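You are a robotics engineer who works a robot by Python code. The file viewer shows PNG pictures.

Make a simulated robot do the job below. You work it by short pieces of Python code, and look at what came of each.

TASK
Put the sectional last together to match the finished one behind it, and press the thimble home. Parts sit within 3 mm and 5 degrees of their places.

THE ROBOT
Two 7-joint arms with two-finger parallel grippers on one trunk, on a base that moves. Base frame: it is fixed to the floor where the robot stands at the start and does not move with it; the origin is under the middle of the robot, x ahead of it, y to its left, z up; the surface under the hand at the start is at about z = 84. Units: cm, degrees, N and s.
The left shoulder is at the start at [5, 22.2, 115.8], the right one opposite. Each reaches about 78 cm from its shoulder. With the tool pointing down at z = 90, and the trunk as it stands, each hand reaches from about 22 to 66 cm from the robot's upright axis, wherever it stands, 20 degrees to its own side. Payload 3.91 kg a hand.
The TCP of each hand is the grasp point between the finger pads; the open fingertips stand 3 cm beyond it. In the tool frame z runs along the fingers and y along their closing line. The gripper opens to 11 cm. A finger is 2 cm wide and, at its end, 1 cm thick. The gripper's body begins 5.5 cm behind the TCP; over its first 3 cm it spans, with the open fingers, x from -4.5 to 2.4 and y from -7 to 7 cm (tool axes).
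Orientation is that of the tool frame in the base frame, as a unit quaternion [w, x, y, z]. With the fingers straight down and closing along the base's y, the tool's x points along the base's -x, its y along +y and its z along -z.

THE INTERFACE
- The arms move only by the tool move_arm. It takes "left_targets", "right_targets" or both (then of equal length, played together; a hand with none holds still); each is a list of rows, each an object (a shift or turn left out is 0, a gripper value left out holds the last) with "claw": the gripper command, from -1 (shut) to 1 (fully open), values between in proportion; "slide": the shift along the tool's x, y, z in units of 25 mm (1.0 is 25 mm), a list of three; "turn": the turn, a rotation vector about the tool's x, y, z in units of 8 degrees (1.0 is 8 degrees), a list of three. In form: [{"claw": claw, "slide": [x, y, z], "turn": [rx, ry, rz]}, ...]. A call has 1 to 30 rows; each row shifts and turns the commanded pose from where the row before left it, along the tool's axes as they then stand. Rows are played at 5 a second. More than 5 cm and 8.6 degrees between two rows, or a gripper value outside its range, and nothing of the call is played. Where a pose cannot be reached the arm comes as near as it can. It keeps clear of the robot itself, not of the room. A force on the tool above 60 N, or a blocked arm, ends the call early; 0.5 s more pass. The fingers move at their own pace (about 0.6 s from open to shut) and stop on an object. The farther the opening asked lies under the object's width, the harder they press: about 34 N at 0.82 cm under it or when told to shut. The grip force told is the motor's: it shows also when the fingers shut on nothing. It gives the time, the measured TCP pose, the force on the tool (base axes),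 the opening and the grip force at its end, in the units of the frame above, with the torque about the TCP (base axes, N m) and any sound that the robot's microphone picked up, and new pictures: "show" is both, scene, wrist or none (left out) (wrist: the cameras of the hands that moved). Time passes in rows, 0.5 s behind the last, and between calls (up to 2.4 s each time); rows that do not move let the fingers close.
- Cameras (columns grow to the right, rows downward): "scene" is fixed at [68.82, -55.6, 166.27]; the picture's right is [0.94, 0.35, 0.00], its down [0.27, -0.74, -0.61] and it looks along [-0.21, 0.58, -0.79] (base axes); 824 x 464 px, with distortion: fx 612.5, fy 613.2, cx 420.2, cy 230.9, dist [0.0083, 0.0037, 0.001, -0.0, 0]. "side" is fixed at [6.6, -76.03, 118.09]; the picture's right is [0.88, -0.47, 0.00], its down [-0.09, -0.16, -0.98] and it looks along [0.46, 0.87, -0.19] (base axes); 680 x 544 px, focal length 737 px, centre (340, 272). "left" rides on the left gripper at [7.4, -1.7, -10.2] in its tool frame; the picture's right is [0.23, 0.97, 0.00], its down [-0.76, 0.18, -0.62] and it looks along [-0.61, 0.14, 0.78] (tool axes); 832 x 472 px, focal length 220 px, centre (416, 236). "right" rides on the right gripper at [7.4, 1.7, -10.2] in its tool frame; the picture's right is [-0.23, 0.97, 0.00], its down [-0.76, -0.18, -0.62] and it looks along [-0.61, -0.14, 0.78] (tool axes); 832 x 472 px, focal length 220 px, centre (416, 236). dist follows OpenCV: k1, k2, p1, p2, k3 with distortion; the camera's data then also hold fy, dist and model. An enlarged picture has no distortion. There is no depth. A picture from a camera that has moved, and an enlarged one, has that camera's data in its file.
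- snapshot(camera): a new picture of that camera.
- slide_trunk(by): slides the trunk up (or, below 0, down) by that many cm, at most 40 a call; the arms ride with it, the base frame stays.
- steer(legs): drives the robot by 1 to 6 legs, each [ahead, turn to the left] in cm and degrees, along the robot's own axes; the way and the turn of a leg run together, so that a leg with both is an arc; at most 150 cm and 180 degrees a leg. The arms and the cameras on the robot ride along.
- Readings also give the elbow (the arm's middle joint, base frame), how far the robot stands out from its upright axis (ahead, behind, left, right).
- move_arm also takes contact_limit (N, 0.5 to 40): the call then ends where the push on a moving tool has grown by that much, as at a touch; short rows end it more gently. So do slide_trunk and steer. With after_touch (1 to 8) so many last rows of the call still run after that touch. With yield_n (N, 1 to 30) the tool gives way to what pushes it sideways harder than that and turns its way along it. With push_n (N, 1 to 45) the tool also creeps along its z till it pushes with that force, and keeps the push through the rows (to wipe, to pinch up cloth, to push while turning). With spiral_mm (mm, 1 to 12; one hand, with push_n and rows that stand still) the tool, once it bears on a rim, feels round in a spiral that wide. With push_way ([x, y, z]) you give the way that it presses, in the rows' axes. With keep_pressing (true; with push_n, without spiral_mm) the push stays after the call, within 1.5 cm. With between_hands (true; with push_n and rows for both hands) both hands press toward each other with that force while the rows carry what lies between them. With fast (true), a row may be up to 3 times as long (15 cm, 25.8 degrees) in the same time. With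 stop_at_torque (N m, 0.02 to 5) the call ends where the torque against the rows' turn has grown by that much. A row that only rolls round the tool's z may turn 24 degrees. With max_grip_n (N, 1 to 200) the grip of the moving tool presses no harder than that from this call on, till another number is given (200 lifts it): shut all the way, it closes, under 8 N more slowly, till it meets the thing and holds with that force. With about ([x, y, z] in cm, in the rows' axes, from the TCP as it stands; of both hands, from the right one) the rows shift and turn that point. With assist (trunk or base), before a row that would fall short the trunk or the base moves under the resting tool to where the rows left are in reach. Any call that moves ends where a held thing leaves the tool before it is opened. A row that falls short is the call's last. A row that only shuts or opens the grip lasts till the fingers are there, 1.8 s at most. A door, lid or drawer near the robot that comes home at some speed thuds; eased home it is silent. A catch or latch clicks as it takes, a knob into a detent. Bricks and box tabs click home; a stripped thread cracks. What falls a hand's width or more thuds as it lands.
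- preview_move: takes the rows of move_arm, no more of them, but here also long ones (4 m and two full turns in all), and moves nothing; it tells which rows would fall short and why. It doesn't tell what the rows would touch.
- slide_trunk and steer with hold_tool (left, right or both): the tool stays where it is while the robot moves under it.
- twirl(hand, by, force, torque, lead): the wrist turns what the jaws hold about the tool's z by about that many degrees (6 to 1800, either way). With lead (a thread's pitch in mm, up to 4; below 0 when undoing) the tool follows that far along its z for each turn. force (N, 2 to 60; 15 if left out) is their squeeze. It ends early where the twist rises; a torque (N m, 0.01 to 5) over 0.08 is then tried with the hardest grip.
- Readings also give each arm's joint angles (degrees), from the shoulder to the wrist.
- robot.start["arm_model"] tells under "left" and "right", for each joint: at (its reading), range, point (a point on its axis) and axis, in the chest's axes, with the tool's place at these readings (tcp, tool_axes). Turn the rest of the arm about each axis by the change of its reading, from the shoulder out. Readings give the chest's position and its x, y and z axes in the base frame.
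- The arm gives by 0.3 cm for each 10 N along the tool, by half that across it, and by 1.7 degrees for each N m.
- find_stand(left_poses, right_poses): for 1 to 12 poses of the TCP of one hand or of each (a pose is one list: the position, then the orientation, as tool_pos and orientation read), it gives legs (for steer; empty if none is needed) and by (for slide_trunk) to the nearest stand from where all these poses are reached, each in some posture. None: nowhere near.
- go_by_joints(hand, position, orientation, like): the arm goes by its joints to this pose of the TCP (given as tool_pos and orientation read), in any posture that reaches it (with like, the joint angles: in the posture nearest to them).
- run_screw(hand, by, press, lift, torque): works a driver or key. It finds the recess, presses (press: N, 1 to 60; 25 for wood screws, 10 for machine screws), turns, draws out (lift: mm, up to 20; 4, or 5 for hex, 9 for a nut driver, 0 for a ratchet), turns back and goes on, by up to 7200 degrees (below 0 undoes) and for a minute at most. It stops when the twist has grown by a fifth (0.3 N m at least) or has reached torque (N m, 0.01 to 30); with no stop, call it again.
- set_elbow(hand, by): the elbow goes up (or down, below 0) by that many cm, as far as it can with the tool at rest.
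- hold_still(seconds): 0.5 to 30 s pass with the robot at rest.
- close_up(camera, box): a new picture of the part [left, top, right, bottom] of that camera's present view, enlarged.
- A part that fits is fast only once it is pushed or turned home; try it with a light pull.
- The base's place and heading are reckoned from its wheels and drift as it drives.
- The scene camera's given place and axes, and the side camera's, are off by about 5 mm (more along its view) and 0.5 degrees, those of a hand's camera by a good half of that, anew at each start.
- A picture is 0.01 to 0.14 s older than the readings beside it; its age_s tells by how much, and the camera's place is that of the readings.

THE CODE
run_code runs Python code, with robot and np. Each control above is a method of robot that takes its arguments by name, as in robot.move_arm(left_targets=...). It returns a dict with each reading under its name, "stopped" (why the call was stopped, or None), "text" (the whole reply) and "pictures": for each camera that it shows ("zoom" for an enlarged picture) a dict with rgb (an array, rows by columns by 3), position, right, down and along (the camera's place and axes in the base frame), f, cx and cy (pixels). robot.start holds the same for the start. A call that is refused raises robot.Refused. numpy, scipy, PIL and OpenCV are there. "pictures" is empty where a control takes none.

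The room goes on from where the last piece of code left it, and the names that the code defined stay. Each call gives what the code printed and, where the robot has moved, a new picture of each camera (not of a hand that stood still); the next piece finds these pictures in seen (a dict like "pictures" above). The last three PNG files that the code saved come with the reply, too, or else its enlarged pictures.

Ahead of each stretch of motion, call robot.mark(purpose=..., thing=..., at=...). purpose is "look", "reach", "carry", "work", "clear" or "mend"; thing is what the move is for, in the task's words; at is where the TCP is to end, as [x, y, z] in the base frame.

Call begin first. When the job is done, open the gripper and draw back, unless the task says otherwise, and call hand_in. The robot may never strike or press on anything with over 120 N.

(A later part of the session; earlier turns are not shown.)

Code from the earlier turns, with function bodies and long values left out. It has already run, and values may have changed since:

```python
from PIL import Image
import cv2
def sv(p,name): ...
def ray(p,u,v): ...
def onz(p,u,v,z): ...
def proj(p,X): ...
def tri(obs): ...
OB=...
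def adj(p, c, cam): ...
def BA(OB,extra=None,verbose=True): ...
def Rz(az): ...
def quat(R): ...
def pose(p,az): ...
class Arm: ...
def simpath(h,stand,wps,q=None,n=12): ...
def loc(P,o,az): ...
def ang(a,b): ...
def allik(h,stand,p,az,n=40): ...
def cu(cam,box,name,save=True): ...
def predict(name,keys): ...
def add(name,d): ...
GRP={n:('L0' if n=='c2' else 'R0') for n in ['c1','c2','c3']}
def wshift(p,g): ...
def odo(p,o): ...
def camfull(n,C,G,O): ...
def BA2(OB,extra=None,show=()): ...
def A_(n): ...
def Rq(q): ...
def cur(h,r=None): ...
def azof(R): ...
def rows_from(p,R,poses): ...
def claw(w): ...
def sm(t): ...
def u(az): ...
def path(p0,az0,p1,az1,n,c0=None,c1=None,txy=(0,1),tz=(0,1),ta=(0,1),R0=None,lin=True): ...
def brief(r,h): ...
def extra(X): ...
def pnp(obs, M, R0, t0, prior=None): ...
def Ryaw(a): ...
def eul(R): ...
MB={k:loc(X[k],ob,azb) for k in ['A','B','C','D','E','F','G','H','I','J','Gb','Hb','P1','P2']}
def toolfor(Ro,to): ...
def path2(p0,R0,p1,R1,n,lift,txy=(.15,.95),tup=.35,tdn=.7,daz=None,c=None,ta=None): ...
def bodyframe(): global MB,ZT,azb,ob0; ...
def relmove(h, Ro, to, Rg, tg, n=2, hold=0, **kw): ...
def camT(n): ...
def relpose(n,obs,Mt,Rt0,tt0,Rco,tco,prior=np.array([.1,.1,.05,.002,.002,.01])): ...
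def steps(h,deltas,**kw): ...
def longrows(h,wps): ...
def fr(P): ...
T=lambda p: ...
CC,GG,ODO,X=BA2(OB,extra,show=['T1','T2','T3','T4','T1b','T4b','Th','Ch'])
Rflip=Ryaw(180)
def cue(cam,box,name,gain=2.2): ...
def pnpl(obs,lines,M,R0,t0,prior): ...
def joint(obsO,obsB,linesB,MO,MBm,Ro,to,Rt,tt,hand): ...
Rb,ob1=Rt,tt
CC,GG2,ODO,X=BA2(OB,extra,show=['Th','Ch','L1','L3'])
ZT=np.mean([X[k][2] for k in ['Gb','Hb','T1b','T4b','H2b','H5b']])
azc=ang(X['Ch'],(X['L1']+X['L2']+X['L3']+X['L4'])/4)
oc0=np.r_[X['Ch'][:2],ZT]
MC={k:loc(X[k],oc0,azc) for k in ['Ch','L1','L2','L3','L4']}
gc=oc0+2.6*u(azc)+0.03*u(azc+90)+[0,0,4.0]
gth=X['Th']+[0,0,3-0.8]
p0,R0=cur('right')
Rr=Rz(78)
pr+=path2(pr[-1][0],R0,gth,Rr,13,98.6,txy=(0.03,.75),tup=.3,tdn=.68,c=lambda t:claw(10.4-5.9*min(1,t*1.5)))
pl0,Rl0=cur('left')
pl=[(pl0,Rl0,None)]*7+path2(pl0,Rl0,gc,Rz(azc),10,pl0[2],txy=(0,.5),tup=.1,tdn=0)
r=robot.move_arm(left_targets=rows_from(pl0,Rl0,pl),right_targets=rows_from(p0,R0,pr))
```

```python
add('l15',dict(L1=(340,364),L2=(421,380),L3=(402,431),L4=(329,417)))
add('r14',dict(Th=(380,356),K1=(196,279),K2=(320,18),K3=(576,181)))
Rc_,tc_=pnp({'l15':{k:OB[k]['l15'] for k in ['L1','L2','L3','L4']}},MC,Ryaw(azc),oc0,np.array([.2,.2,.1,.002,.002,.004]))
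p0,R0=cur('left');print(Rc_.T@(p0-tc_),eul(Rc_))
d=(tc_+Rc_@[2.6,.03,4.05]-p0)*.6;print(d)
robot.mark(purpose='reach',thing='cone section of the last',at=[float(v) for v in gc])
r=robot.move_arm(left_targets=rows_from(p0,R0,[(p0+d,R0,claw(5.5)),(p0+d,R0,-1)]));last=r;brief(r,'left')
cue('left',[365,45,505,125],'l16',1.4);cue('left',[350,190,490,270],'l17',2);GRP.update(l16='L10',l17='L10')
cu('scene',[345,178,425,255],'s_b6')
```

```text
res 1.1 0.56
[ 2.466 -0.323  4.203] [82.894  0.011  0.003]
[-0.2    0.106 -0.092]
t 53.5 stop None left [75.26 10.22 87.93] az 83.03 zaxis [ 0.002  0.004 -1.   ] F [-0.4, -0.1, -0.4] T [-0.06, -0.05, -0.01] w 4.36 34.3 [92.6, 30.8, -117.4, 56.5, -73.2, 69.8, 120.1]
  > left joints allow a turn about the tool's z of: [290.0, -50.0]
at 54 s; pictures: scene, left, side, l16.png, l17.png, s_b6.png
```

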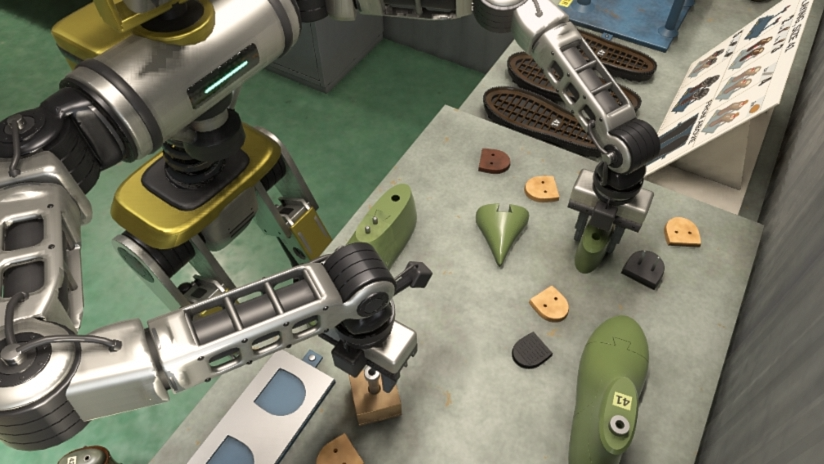

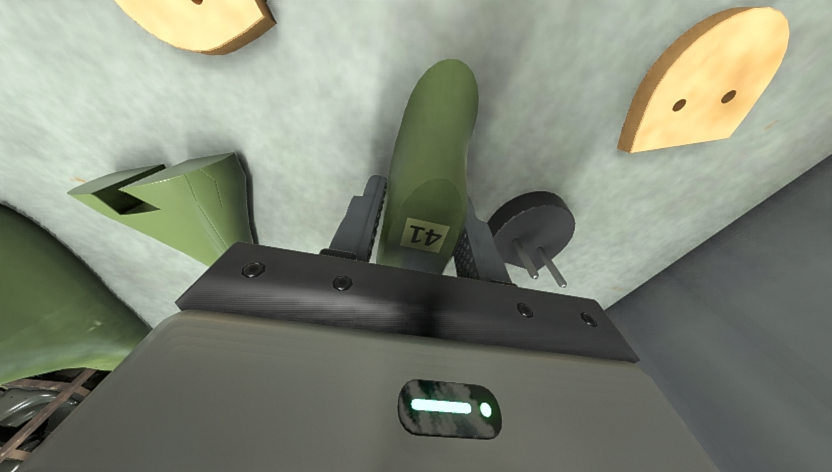

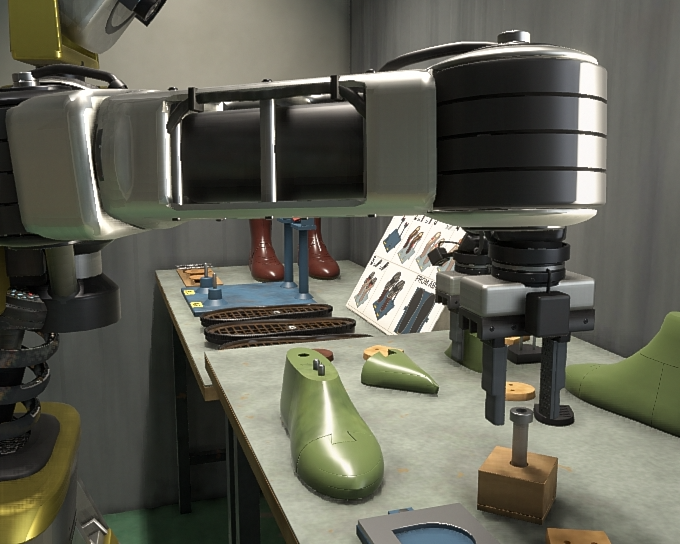

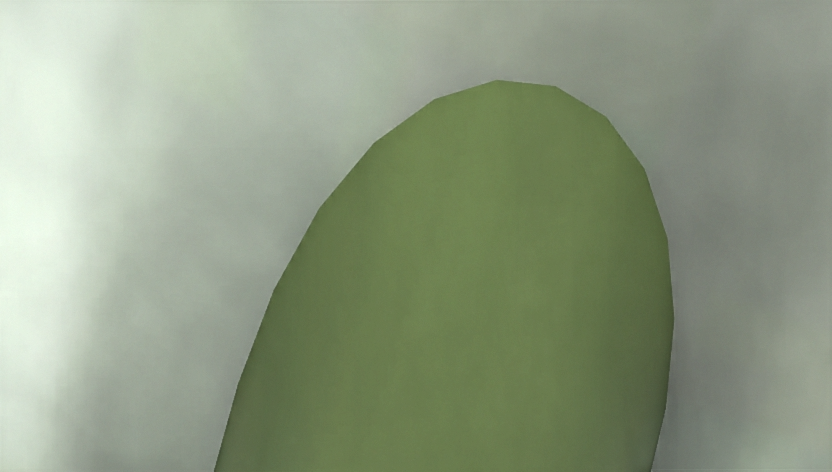

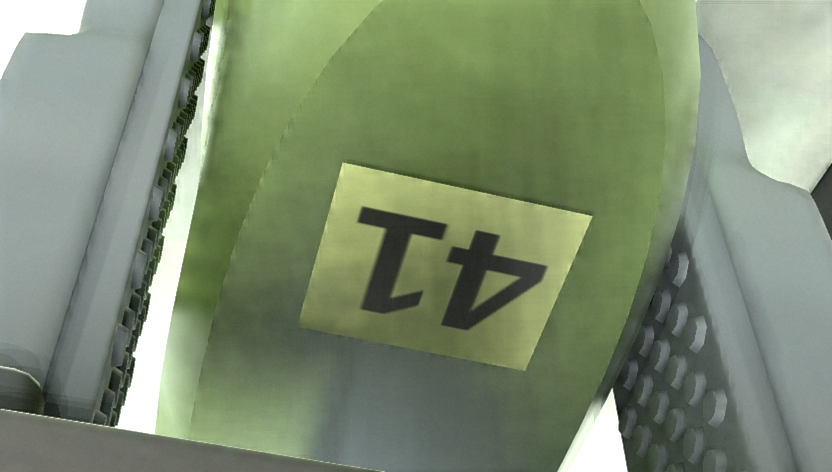

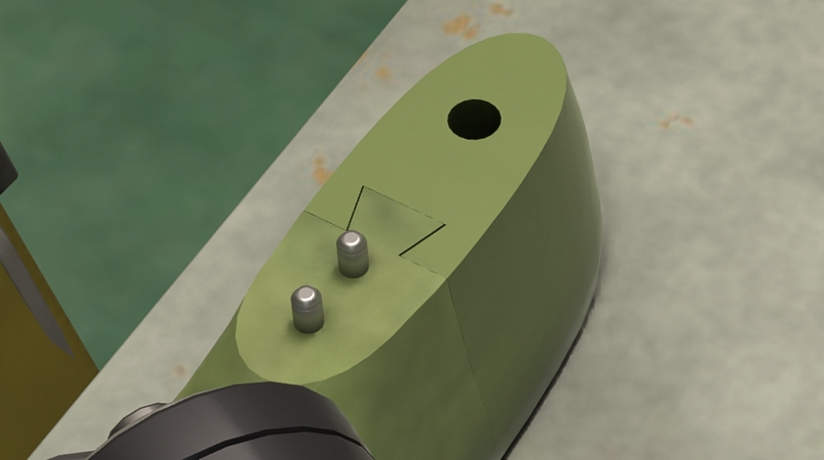

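```python
bodyframe()
Rx,tx=pnpl({'r8':dict(J=(454,144.5)),'r9':dict(P1=(328,-3))},[('r8','G','H',(320,277)),('r8','G','H',(473,246.5))],MB,Rb,ob1,np.array([.2,.2,.05,.001,.001,.004]))
VB=np.array([Rx.T@(onz(A_('r9'),*uv,tx[2]+7.82)-tx) for uv in [(108,146),(190,267),(266,350),(340,401),(412,423),(478,417),(538,383),(588,321),(629,231),(657,105)]])
MB['Hh']=np.array([5.0,0,7.82])
Rb,ob1=pnpl({'s_b6':dict(P1=(306,293.5),P2=(351,238),C=(363.5,187),D=(444,224.5),F=(399,255),A=(305,211)),'d_b5':dict(P1=(307.5,92),P2=(291.5,76.5))},[],MB,Rb,ob1,np.array([.3,.3,.03,.0005,.0005,.02]))
print('body',ob1,eul(Rb));hh=Rb.T@(tri([(A_('s_b6'),474,119),(A_('d_b5'),252,62)])[0]-ob1);print('heel hole',hh,Rb.T@(onz(A_('s_b6'),474,119,ob1[2]+7.82)-ob1))
Ro,to=pnpl({'l17':dict(L1=(342.5,163),L2=(593,216),L3=(526,370),L4=(299.5,326))},[],MC,Rc_,tc_,np.array([.3,.3,.05,.004,.004,.02]));print('cone',to,eul(Ro))
VC=np.array([Ro.T@(onz(A_('l16'),*uv,to[2])-to) for uv in [(238,382),(273,290),(318,210),(373,144),(434,99),(497,80),(556,86),(606,116),(645,169),(667,238),(674,320),(665,410)]])
print(np.c_[5.0-VB[:,0],-VB[:,1]][::-1]);print(VC[:,:2])
```

```text
body [42.184 -2.049 83.872] 79.33677441010765
res [ 0.4  1.9 -0.  -0.1  0.2  1.7 -0.1  0.3 -0.1 -0.1  0.   0.2]
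res [ 0.1 -0.3  0.5  0.4  0.8  0.5  0.  -0.5  0.   0.3 -1.1  0.  -0.5  0.4
 -0.2 -0.2 -0.1  0.2  0.5 -0.   0.   0.3]
body [42.262 -2.044 83.853] [79.118 -0.002  0.015]
heel hole [ 4.951 -0.023  7.877] [4.993 0.006 7.82 ]
res [ 0.   1.9 -0.8  1.1  2.2 -0.8 -1.3 -2.8  0.6 -0.6  1.7 -1.   0.6 -0.3]
cone [75.012  7.363 83.921] [82.506  0.256  0.106]
[[ 8.775  1.704]
 [ 9.337  1.363]
 [ 9.739  0.949]
 [ 9.995  0.489]
 [10.082 -0.013]
 [ 9.997 -0.509]
 [ 9.74  -0.983]
 [ 9.328 -1.386]
 [ 8.77  -1.7  ]
 [ 8.069 -1.932]]
[[ 7.42   2.049]
 [ 8.219  1.889]
 [ 8.897  1.633]
 [ 9.461  1.285]
 [ 9.876  0.863]
 [10.12   0.385]
 [10.2   -0.111]
 [10.112 -0.596]
 [ 9.85  -1.063]
 [ 9.433 -1.45 ]
 [ 8.864 -1.767]
 [ 8.157 -1.985]]
at 54 s; pictures: none, as the robot has not moved
```

```python
V=np.c_[5.0-VB[:,0],-VB[:,1]][::-1]
for i,v in enumerate(V):MC['V%d'%i]=np.r_[v,0]
vo=dict(zip(['V%d'%i for i in range(10)],[(318,210),(373,144),(434,99),(497,80),(556,86),(606,116),(645,169),(667,238),(674,320),(665,410)]))
Ro,to=pnpl({'l16':vo,'l17':dict(L1=(342.5,163),L2=(593,216),L3=(526,370),L4=(299.5,326))},[],MC,Ryaw(82.3),np.r_[to[:2],ZT],np.array([.3,.3,.05,.003,.003,.02]));print('cone',to,eul(Ro))
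Rc,tc=camT('l16');RcC=Rc.T@Ro;tcC=Rc.T@(to-tc)
p0,R0=cur('left');Rin=R0.T@Ro;tin=R0.T@(to-p0);print(tin)
pT,RT=toolfor(Rb@Rflip,ob1+Rb@np.array([5.0,0,7.82+1.22+.45]));print(pT,azof(RT),RT[:,2])
ps=path2(p0,R0,pT,RT,27,99.3,txy=(.13,.9),tup=.33,tdn=.82,daz=-183,ta=(.1,.93));ps.append(ps[-1])
for P,Q,c in ps[::2]:print(P,round(azof(Q),1))
rows=rows_from(p0,R0,ps);print(robot.preview_move(left_targets=rows)['text'])
```

```text
res [-0.9 -1.3 -0.9 -1.  -1.5  1.1 -2.6 -0.5 -1.4 -0.6  0.1  0.4  0.7  0.9
  1.9  1.5  1.2  0.7  1.9  0.8  1.   0.2  1.7  2.5  1.7 -0.2 -2.8 -4.8
 -0.1  0.4  1.6  2.  -0.4 -0.4]
cone [74.991  7.483 83.952] [81.881 -0.347 -0.014]
[-2.767  0.06   3.966]
[42.803  0.121 97.305] -99.73330122469181 [-0.001  0.002 -1.   ]
[75.26  10.22  88.328] 83.0
[75.26  10.22  90.929] 80.6
[74.784 10.072 94.653] 64.3
[72.823  9.462 97.957] 48.0
[69.665  8.479 99.3  ] 31.7
[65.657  7.232 99.3  ] 15.3
[61.145  5.828 99.3  ] -1.0
[56.477  4.375 99.3  ] -17.3
[51.998  2.982 99.3  ] -33.6
[48.055  1.755 99.3  ] -49.9
[44.996  0.803 99.3  ] -66.2
[43.168  0.234 99.135] -82.5
[42.803  0.121 98.04 ] -98.8
[42.803  0.121 97.305] -99.7
every row is in reach
at 54 s; pictures: scene, side
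```

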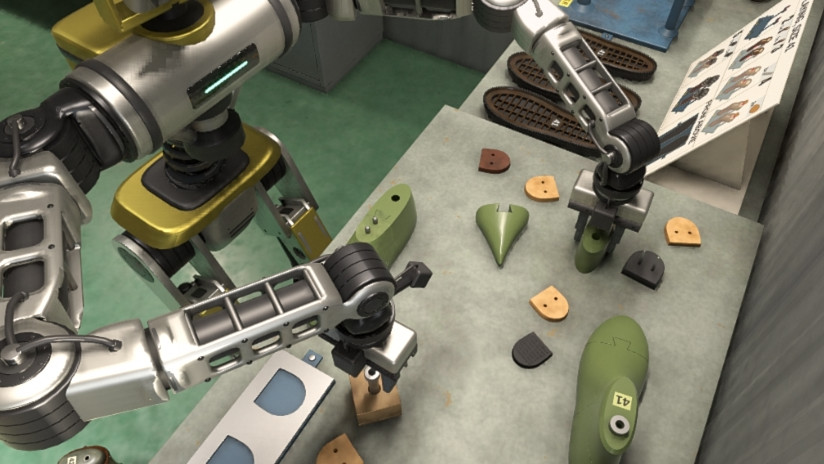

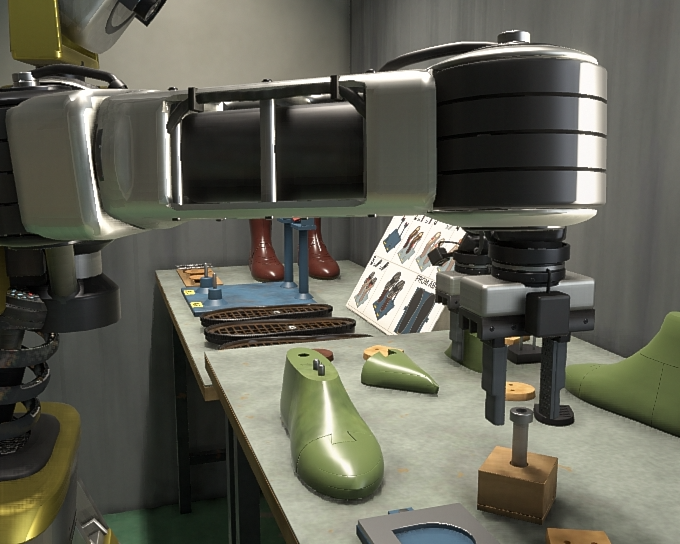

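```python
robot.mark(purpose='carry',thing='cone section of the last',at=[float(v) for v in pT])
r=robot.move_arm(left_targets=rows);last=r;brief(r,'left');brief(r,'right')
cue('left',[340,0,560,130],'l18',1.3);GRP['l18']='L11'
cue('side',[255,305,369,396],'d_c3',1.3)
cu('scene',[335,150,435,250],'s_c3')
```

```text
t 59.3 stop None left [42.75  0.25 97.47] az -99.98 zaxis [ 0.002  0.001 -1.   ] F [0.2, 0.6, -2.3] T [0.02, 0.01, 0.01] w 4.36 33.5 [106.7, 34.9, -105.2, 133.4, -83.6, 76.7, 10.8]
  > left joints allow a turn about the tool's z of: [180.0, -160.0]
t 59.3 stop None right [ 51.29 -26.79  95.41] az 77.66 zaxis [ 0.002 -0.006 -1.   ] F [-0.4, -0.6, -0.1] T [-0.02, -0.01, -0.03] w 4.47 0.0 [94.7, 38.3, -98.9, 102.8, -88.1, 83.6, -28.6]
  > left joints allow a turn about the tool's z of: [180.0, -160.0]
at 59 s; pictures: scene, left, side, l18.png, d_c3.png, s_c3.png
```

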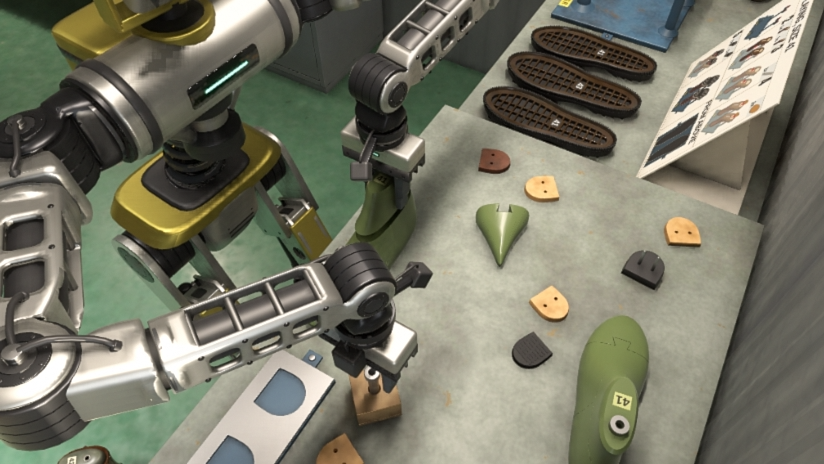

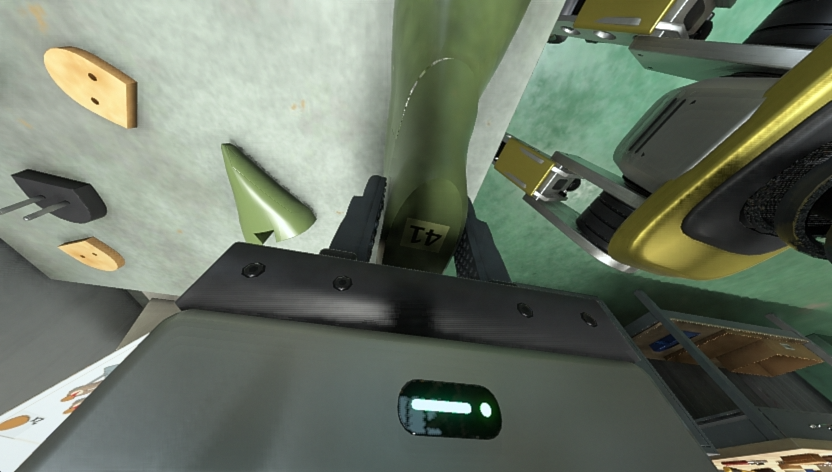

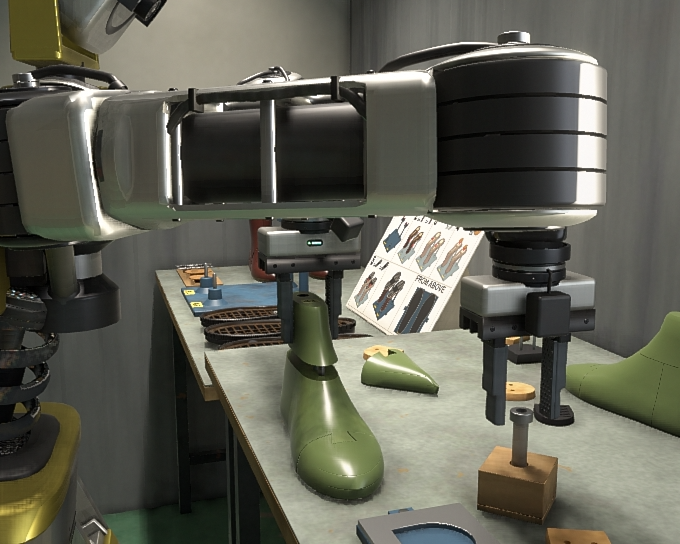

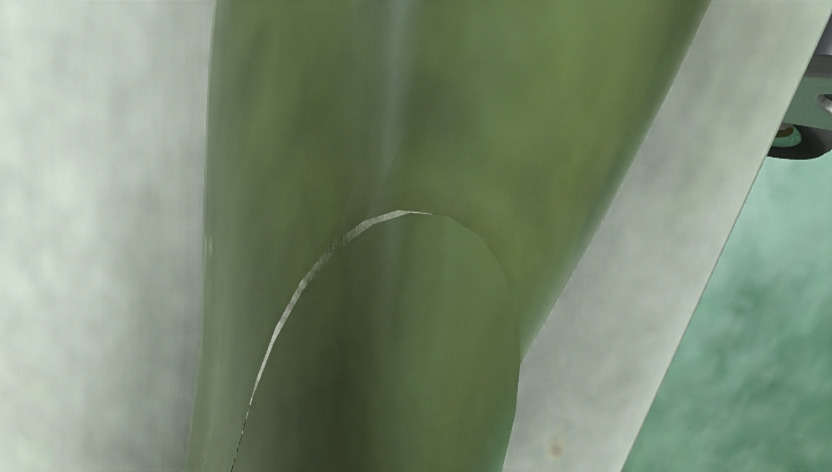

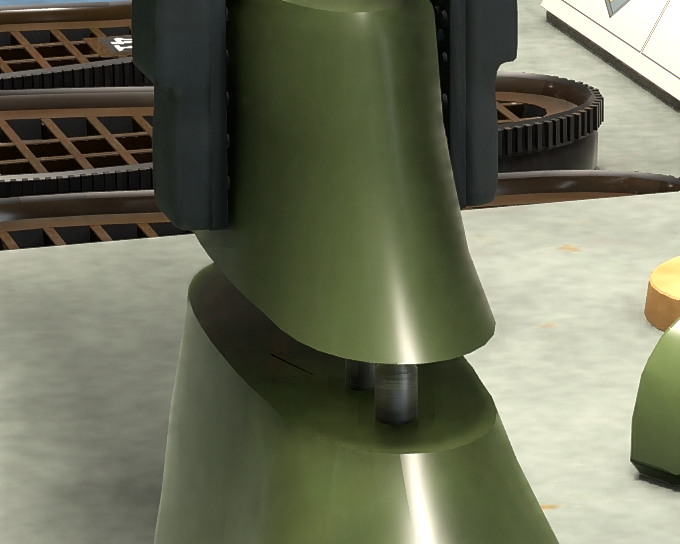

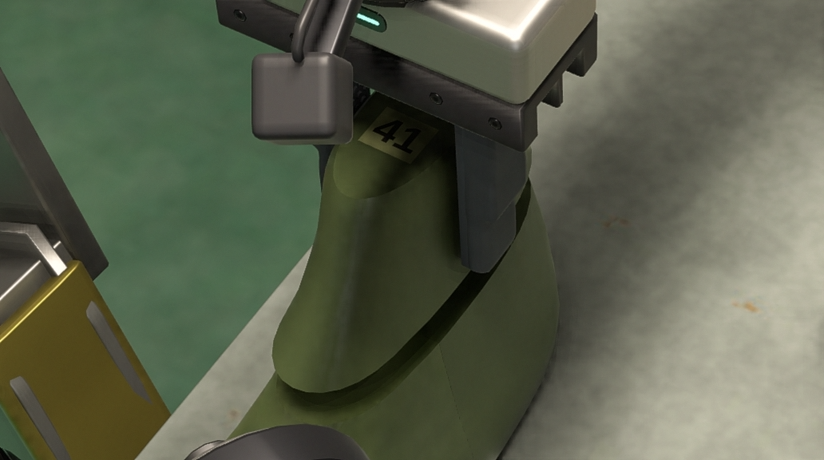

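```python
cue('left',[380,45,520,125],'l19',1.6);GRP['l19']='L11'
OUT=np.array([[5.0,2.29]]+list(V)+[[5.0,-2.18]])
def overlay(n,items,gain=1.6,name=None):
    p=A_(n);im=np.clip(p['rgb'].astype(float)*gain,0,255).astype(np.uint8).copy()
    for P,col in items:
        for q in proj(p,P):cv2.circle(im,(int(round(q[0]*16)),int(round(q[1]*16))),32,col,-1,cv2.LINE_AA,4)
    Image.fromarray(im).save((name or n+'_o')+'.png')
Rc,tc=camT('l19');Ro=Rc@RcC;to=tc+Rc@tcC
def conepts(Ro,to):return np.c_[OUT,np.zeros(len(OUT))]@Ro.T+to
Rgoal=Rb@Rflip;tgoal=ob1+Rb@np.array([5.0,0,7.82])
print('cone rel goal',Rgoal.T@(to-tgoal),eul(Rgoal.T@Ro))
for n in ['l19','d_c3','s_c3']:overlay(n,[(conepts(Ro,to),(255,0,0)),(conepts(Rgoal,tgoal),(0,80,255))])
```

```text
cone rel goal [-0.158  0.112  1.725] [-0.429 -0.161  0.19 ]
at 59 s; pictures: l19_o.png, d_c3_o.png, s_c3_o.png
```

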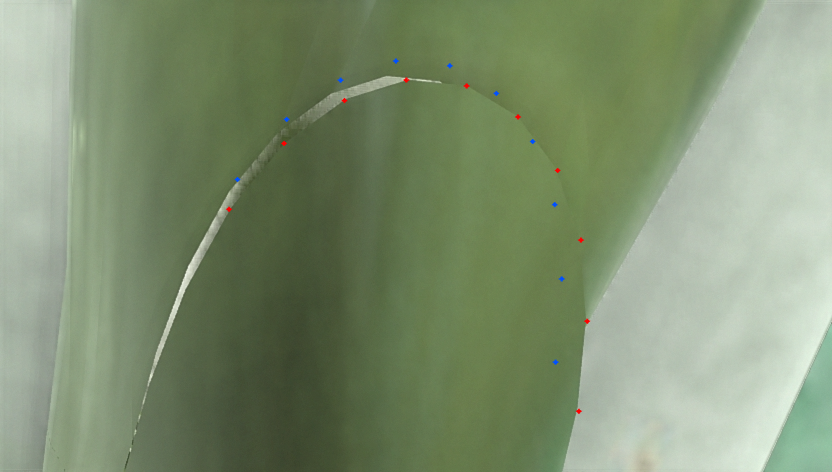

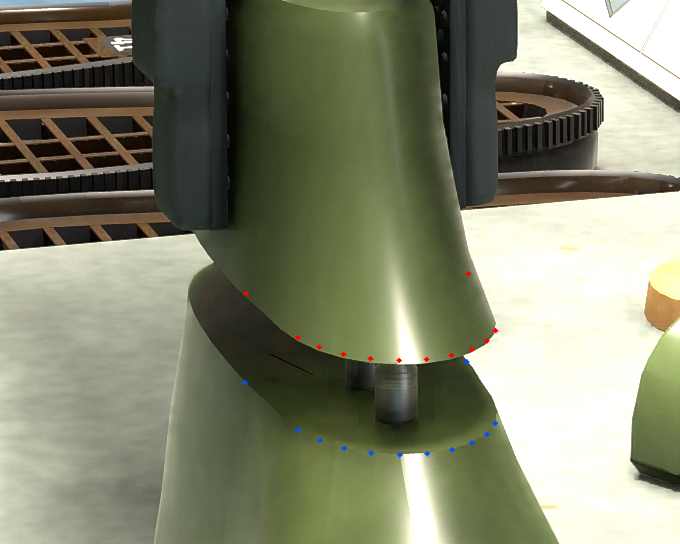

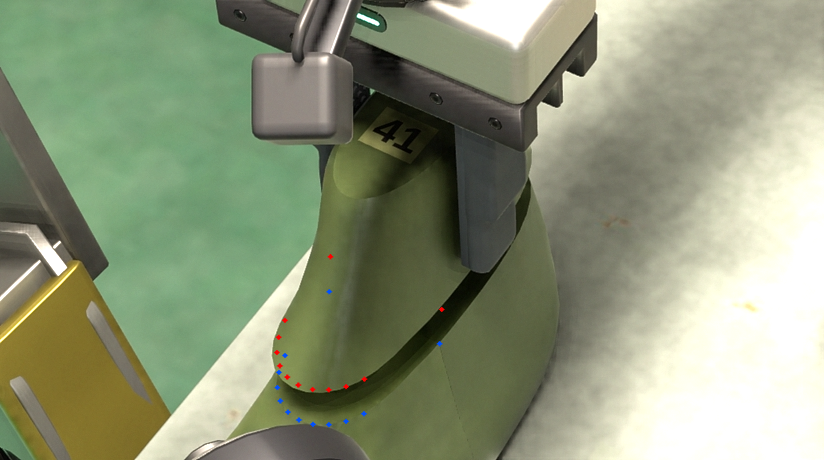

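```python
robot.mark(purpose='work',thing='cone section of the last',at=[42.75,0.25,95.7])
r=steps('left',[[0,0,-.25]]+[[0,0,-.12]]*6+[[0,0,-.2]]*3+[[0,0,-.12]]*4,contact_limit=6);last=r;brief(r,'left')
cue('side',[255,305,369,396],'d_c4',1.4)
cue('scene',[335,160,435,260],'s_c4',1.4)
cue('left',[380,45,520,125],'l20',1.6)
```

```text
t 62.6 stop stopped in row 14 (left hand): the force on the tool changed by as much as was asked; the commanded pose now lies on the row's line, as far along as the tool got left [42.77  0.27 95.72] az -99.98 zaxis [ 0.001 -0.002 -1.   ] F [0.5, -0.7, -2.6] T [0.01, -0.03, 0.04] w 4.36 33.7 [104.4, 34.6, -107.0, 133.4, -87.2, 75.5, 11.7]
  > left joints allow a turn about the tool's z of: [180.0, -160.0]
  > stopped in row 14 (left hand): the force on the tool changed by as much as was asked; the commanded pose now lies on the row's line, as far along as the tool got
at 63 s; pictures: scene, left, side, d_c4.png, s_c4.png, l20.png
```

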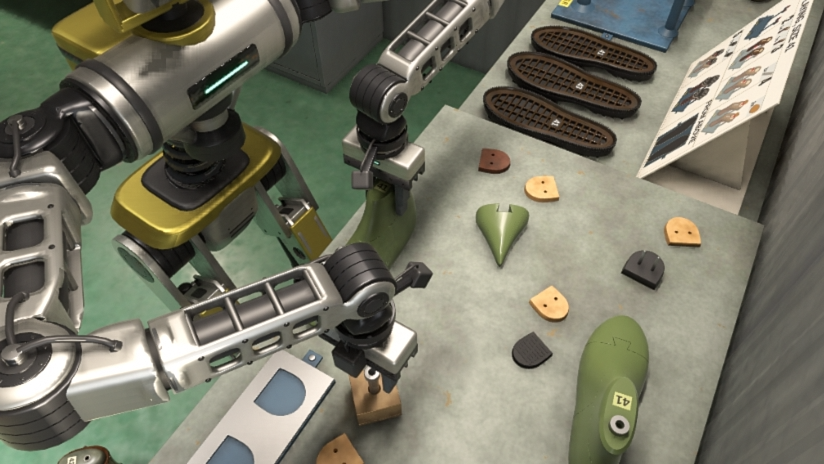

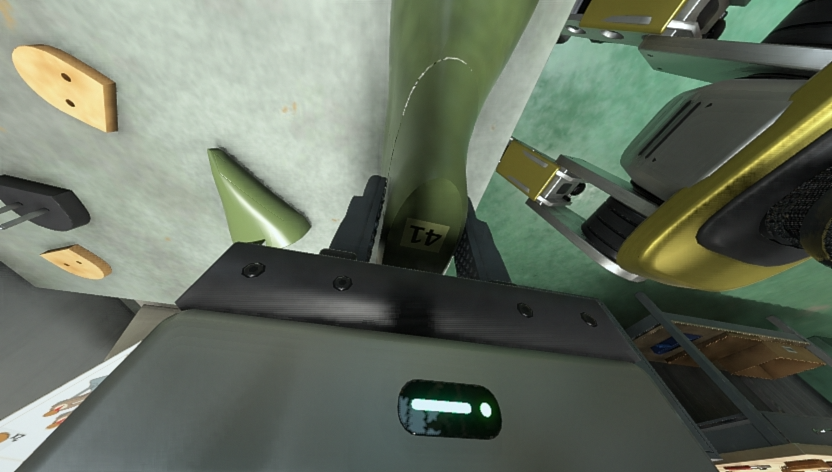

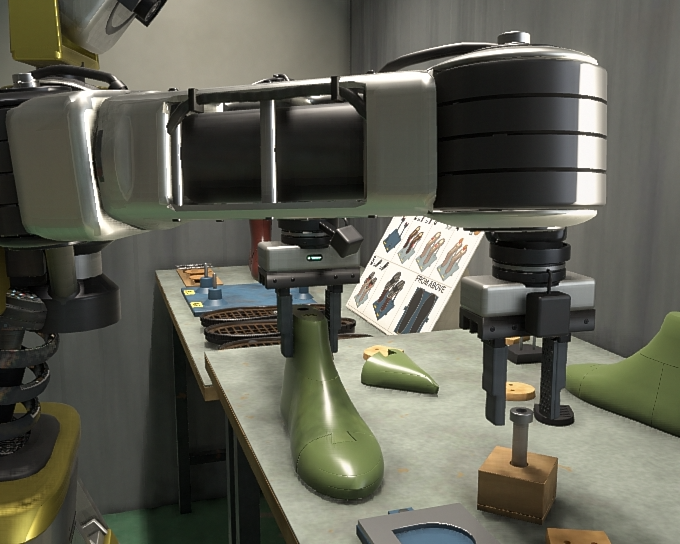

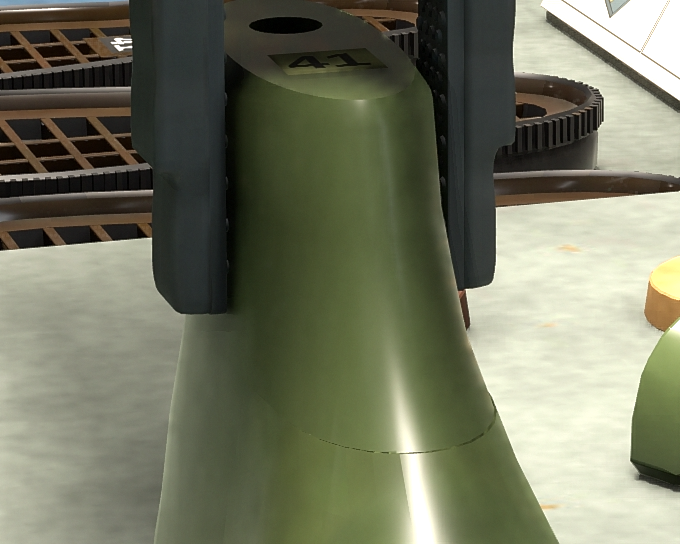

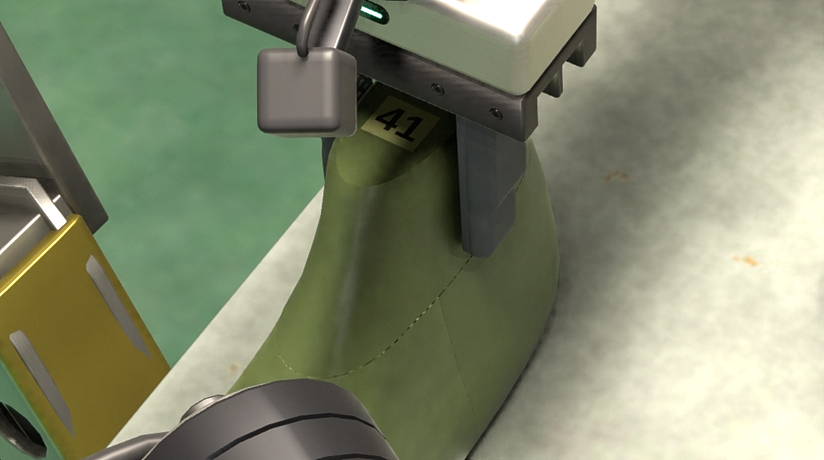

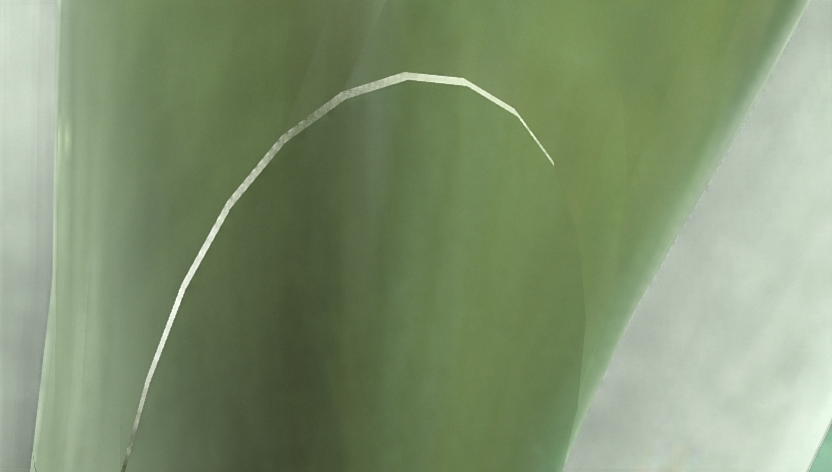

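```python
cu('right',[345,150,485,230],'r15');GRP['r15']='R10'
cu('side',[465,380,579,471],'d_th2')
p0,R0=cur('right');print(p0,proj(A_('r15'),X['Th']),proj(A_('d_th2'),X['Th']))
for sy in (-1,1):
    for sx in (-1,1): P=p0+R0@[sx*1,sy*2.235,3];print(sx,sy,proj(A_('r15'),P).round(),proj(A_('d_th2'),P).round())
```

```text
[ 51.28 -26.79  95.4 ] [436.122 307.89 ] [337.108 181.956]
-1 -1 [271. 392.] [234. 267.]
1 -1 [219. 251.] [171. 220.]
-1 1 [630. 322.] [495. 236.]
1 1 [606. 167.] [426. 191.]
at 63 s; pictures: r15.png, d_th2.png
```

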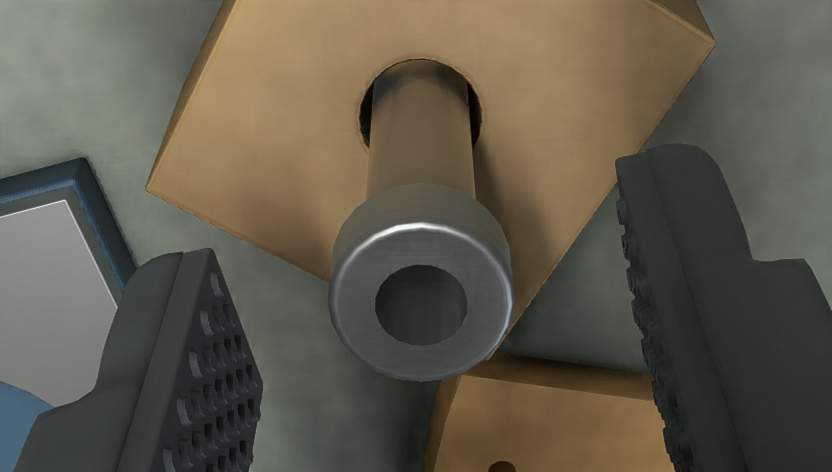

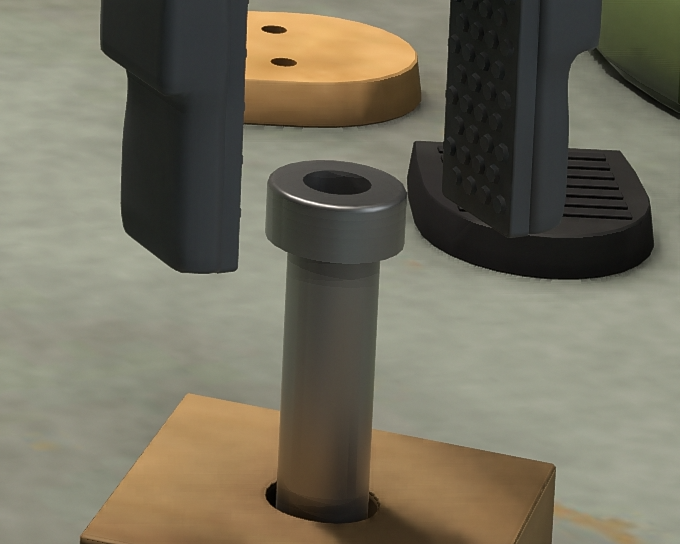

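```python
pl0,Rl0=cur('left');p0,R0=cur('right')
park=np.array([50,29,110.])
pl=[(pl0,Rl0,claw(7)),(pl0+[0,0,.3],Rl0,None),(pl0+[0,0,2],Rl0,None),(pl0+[0,0,4.8],Rl0,None)]
pl+=path2(pl[-1][0],Rl0,park,Rl0,11,110,txy=(0.08,1),tup=.6,tdn=.9,c=lambda t:claw(7+4*t))
q=p0+[0,0,-.1]
pr=[(q,R0,claw(3))]+[(q,R0,-1)]*(len(pl)-1)
robot.mark(purpose='clear',thing='cone section of the last (left hand), while the right hand grips the thimble',at=[float(v) for v in park])
r=robot.move_arm(left_targets=rows_from(pl0,Rl0,pl),right_targets=rows_from(p0,R0,pr));last=r;brief(r,'left');brief(r,'right')
cu('right',[345,150,485,230],'r16');GRP['r16']='R11'
cu('side',[465,380,579,471],'d_th3')
cu('scene',[360,160,440,240],'s_c5')
cu('side',[255,290,369,381],'d_c5',save=False);
```

```text
t 66.2 stop None left [ 50.05  28.92 109.72] az -100.30 zaxis [-0.006 -0.002 -1.   ] F [0.6, 1.2, -0.4] T [0.03, -0.02, -0.02] w 10.99 0.0 [117.4, 91.9, -88.6, 122.3, -74.0, 114.6, -51.3]
  > left joints allow a turn about the tool's z of: [120.0, -220.0]
  > right joints allow a turn about the tool's z of: [200.0, -140.0]
t 66.2 stop None right [ 51.29 -26.79  95.4 ] az 77.82 zaxis [ 0.003 -0.01  -1.   ] F [0.7, 0.1, 3.7] T [-0.02, -0.03, -0.02] w 2.01 34.6 [94.8, 38.3, -98.8, 102.9, -88.0, 83.7, -28.6]
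  > left joints allow a turn about the tool's z of: [120.0, -220.0]
  > right joints allow a turn about the tool's z of: [200.0, -140.0]
at 66 s; pictures: scene, right, left, side, r16.png, d_th3.png, s_c5.png
```

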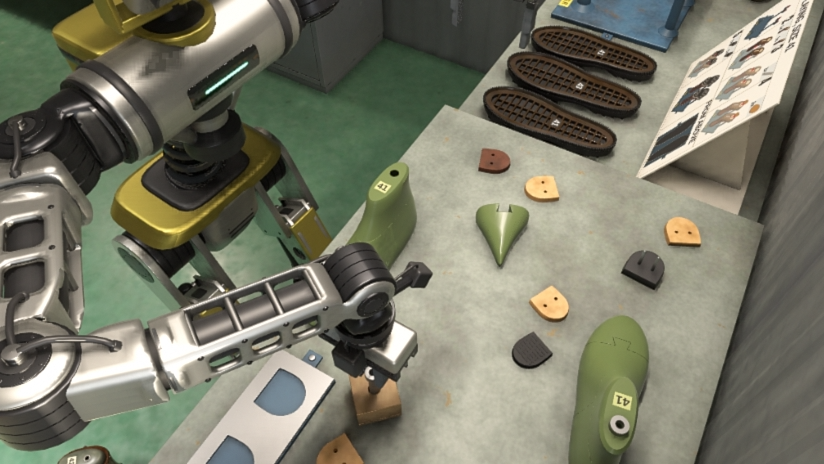

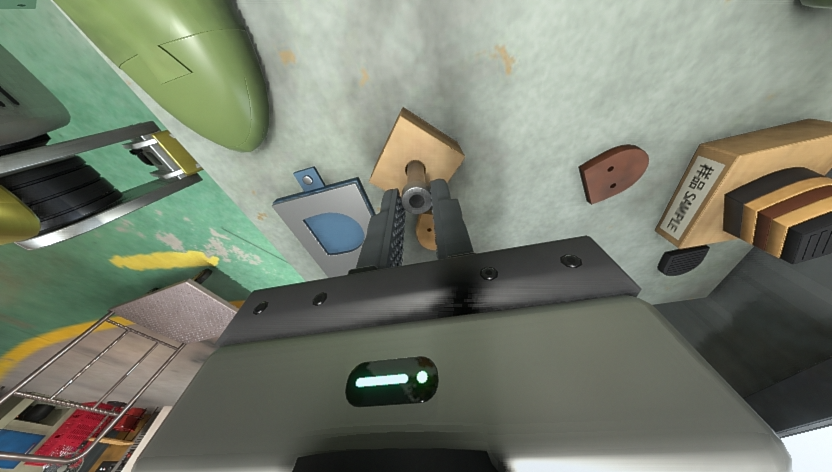

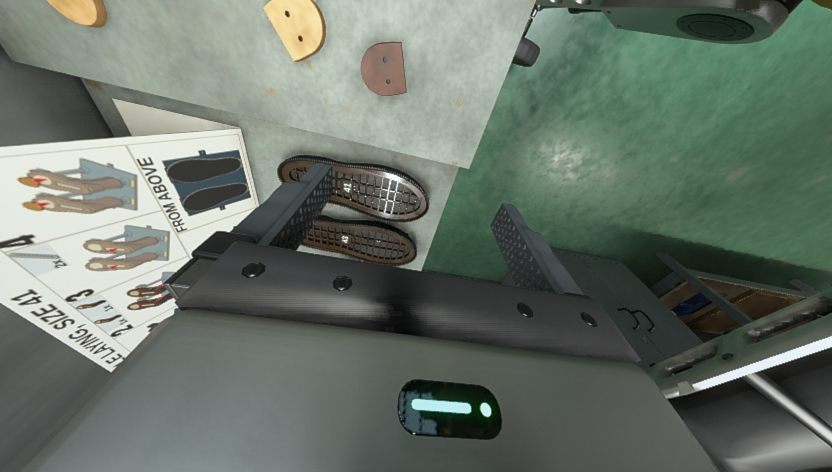

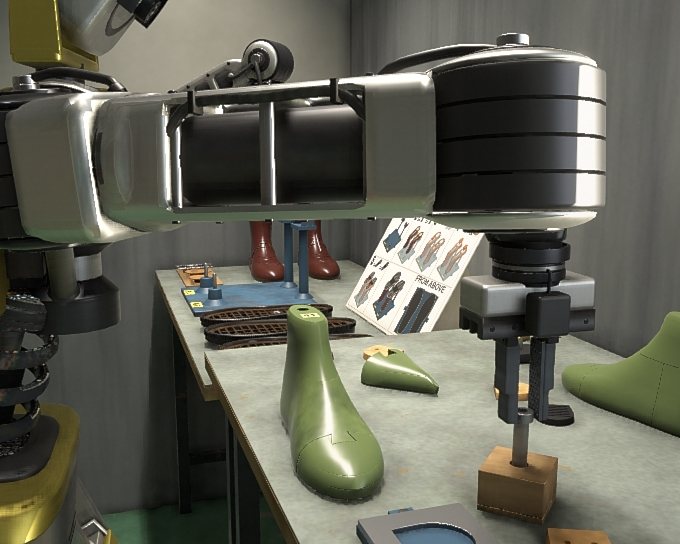

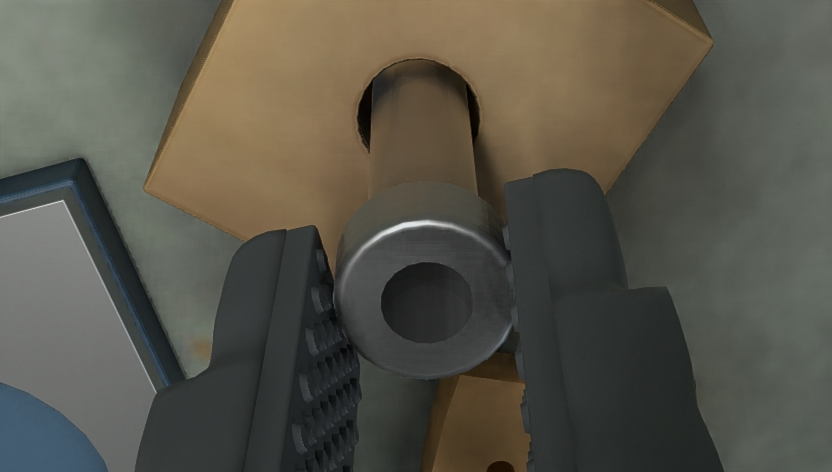

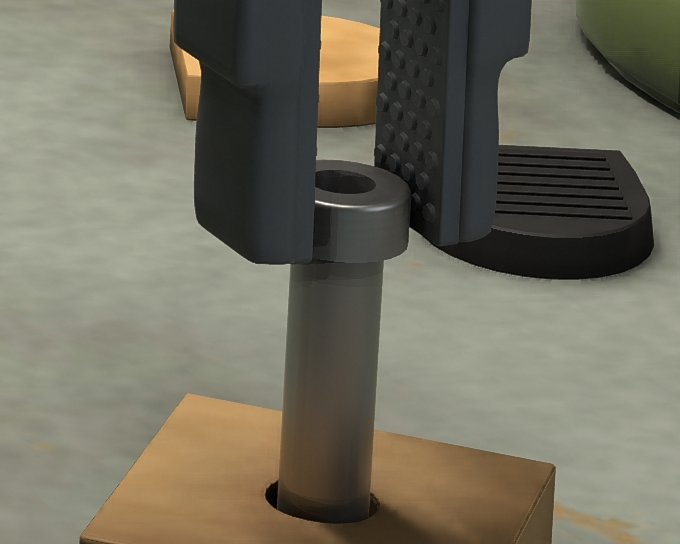

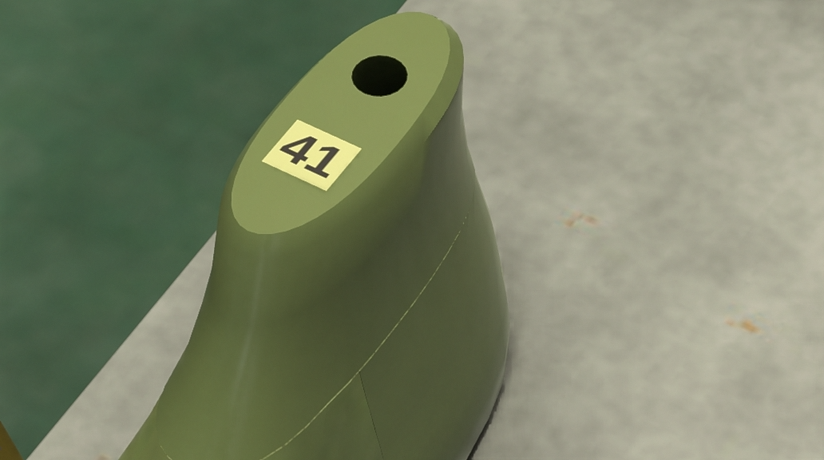

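```python
hole,e=tri([(A_('s_c5'),379.5,75.5),(A_('d_c4'),286,25)]);print(hole,e,Rb.T@(hole-ob1))
p0,R0=cur('right');th_top=tri([(A_('d_th3'),341,181.5),(A_('r16'),427,302)]);print(th_top)
tinT=R0.T@(np.r_[X['Th'][:2]+[-.1,0],X['Th'][2]]-p0);print(tinT)
pT=np.r_[hole[:2],hole[2]+0.6+9.25+2.3];RT=Rz(78)
ps=path2(p0,R0,pT,RT,16,pT[2]+.6,txy=(.25,1),tup=.62,tdn=.85);ps.append(ps[-1])
for P,Q,c in ps:print(P)
rows=rows_from(p0,R0,ps);pv=robot.preview_move(right_targets=rows)['text'];print(pv)
if 'every row' in pv:
    robot.mark(purpose='carry',thing='thimble',at=[float(v) for v in pT])
    r=robot.move_arm(right_targets=rows);last=r;brief(r,'right')
    cue('right',[340,110,510,230],'r17',1.3);GRP['r17']='R12'
    cue('side',[250,225,385,333],'d_th4',1.3)
    cue('scene',[350,110,450,210],'s_th4',1.3)
```

```text
[43.22   2.903 97.462] [0.003, 0.003] [ 5.039 -0.003 13.609]
(array([ 51.417, -26.623,  93.063]), [0.131, 0.131])
[0.088 0.001 2.298]
[ 51.29  -26.79   95.821]
[ 51.29  -26.79   96.963]
[ 51.29  -26.79   98.645]
[ 51.29  -26.79  100.683]
[ 51.131 -26.206 102.896]
[ 50.692 -24.591 105.101]
[ 50.029 -22.151 107.118]
[ 49.198 -19.092 108.762]
[ 48.254 -15.621 109.854]
[ 47.255 -11.944 110.212]
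[ 46.255  -8.266 110.212]
[ 45.312  -4.795 110.212]
[ 44.481  -1.737 110.212]
[ 43.817   0.703 110.168]
[ 43.378   2.318 109.838]
[ 43.22    2.903 109.612]
[ 43.22    2.903 109.612]
every row is in reach
t 69.9 stop None right [ 43.18   2.96 109.54] az 77.75 zaxis [-0.005  0.003 -1.   ] F [0.7, 0.2, -0.6] T [0.0, 0.0, 0.04] w 2.01 34.1 [113.0, -7.3, -85.7, 92.3, -67.0, 90.0, 7.8]
  > right joints allow a turn about the tool's z of: [180.0, -180.0]
at 70 s; pictures: scene, right, side, r17.png, d_th4.png, s_th4.png
```

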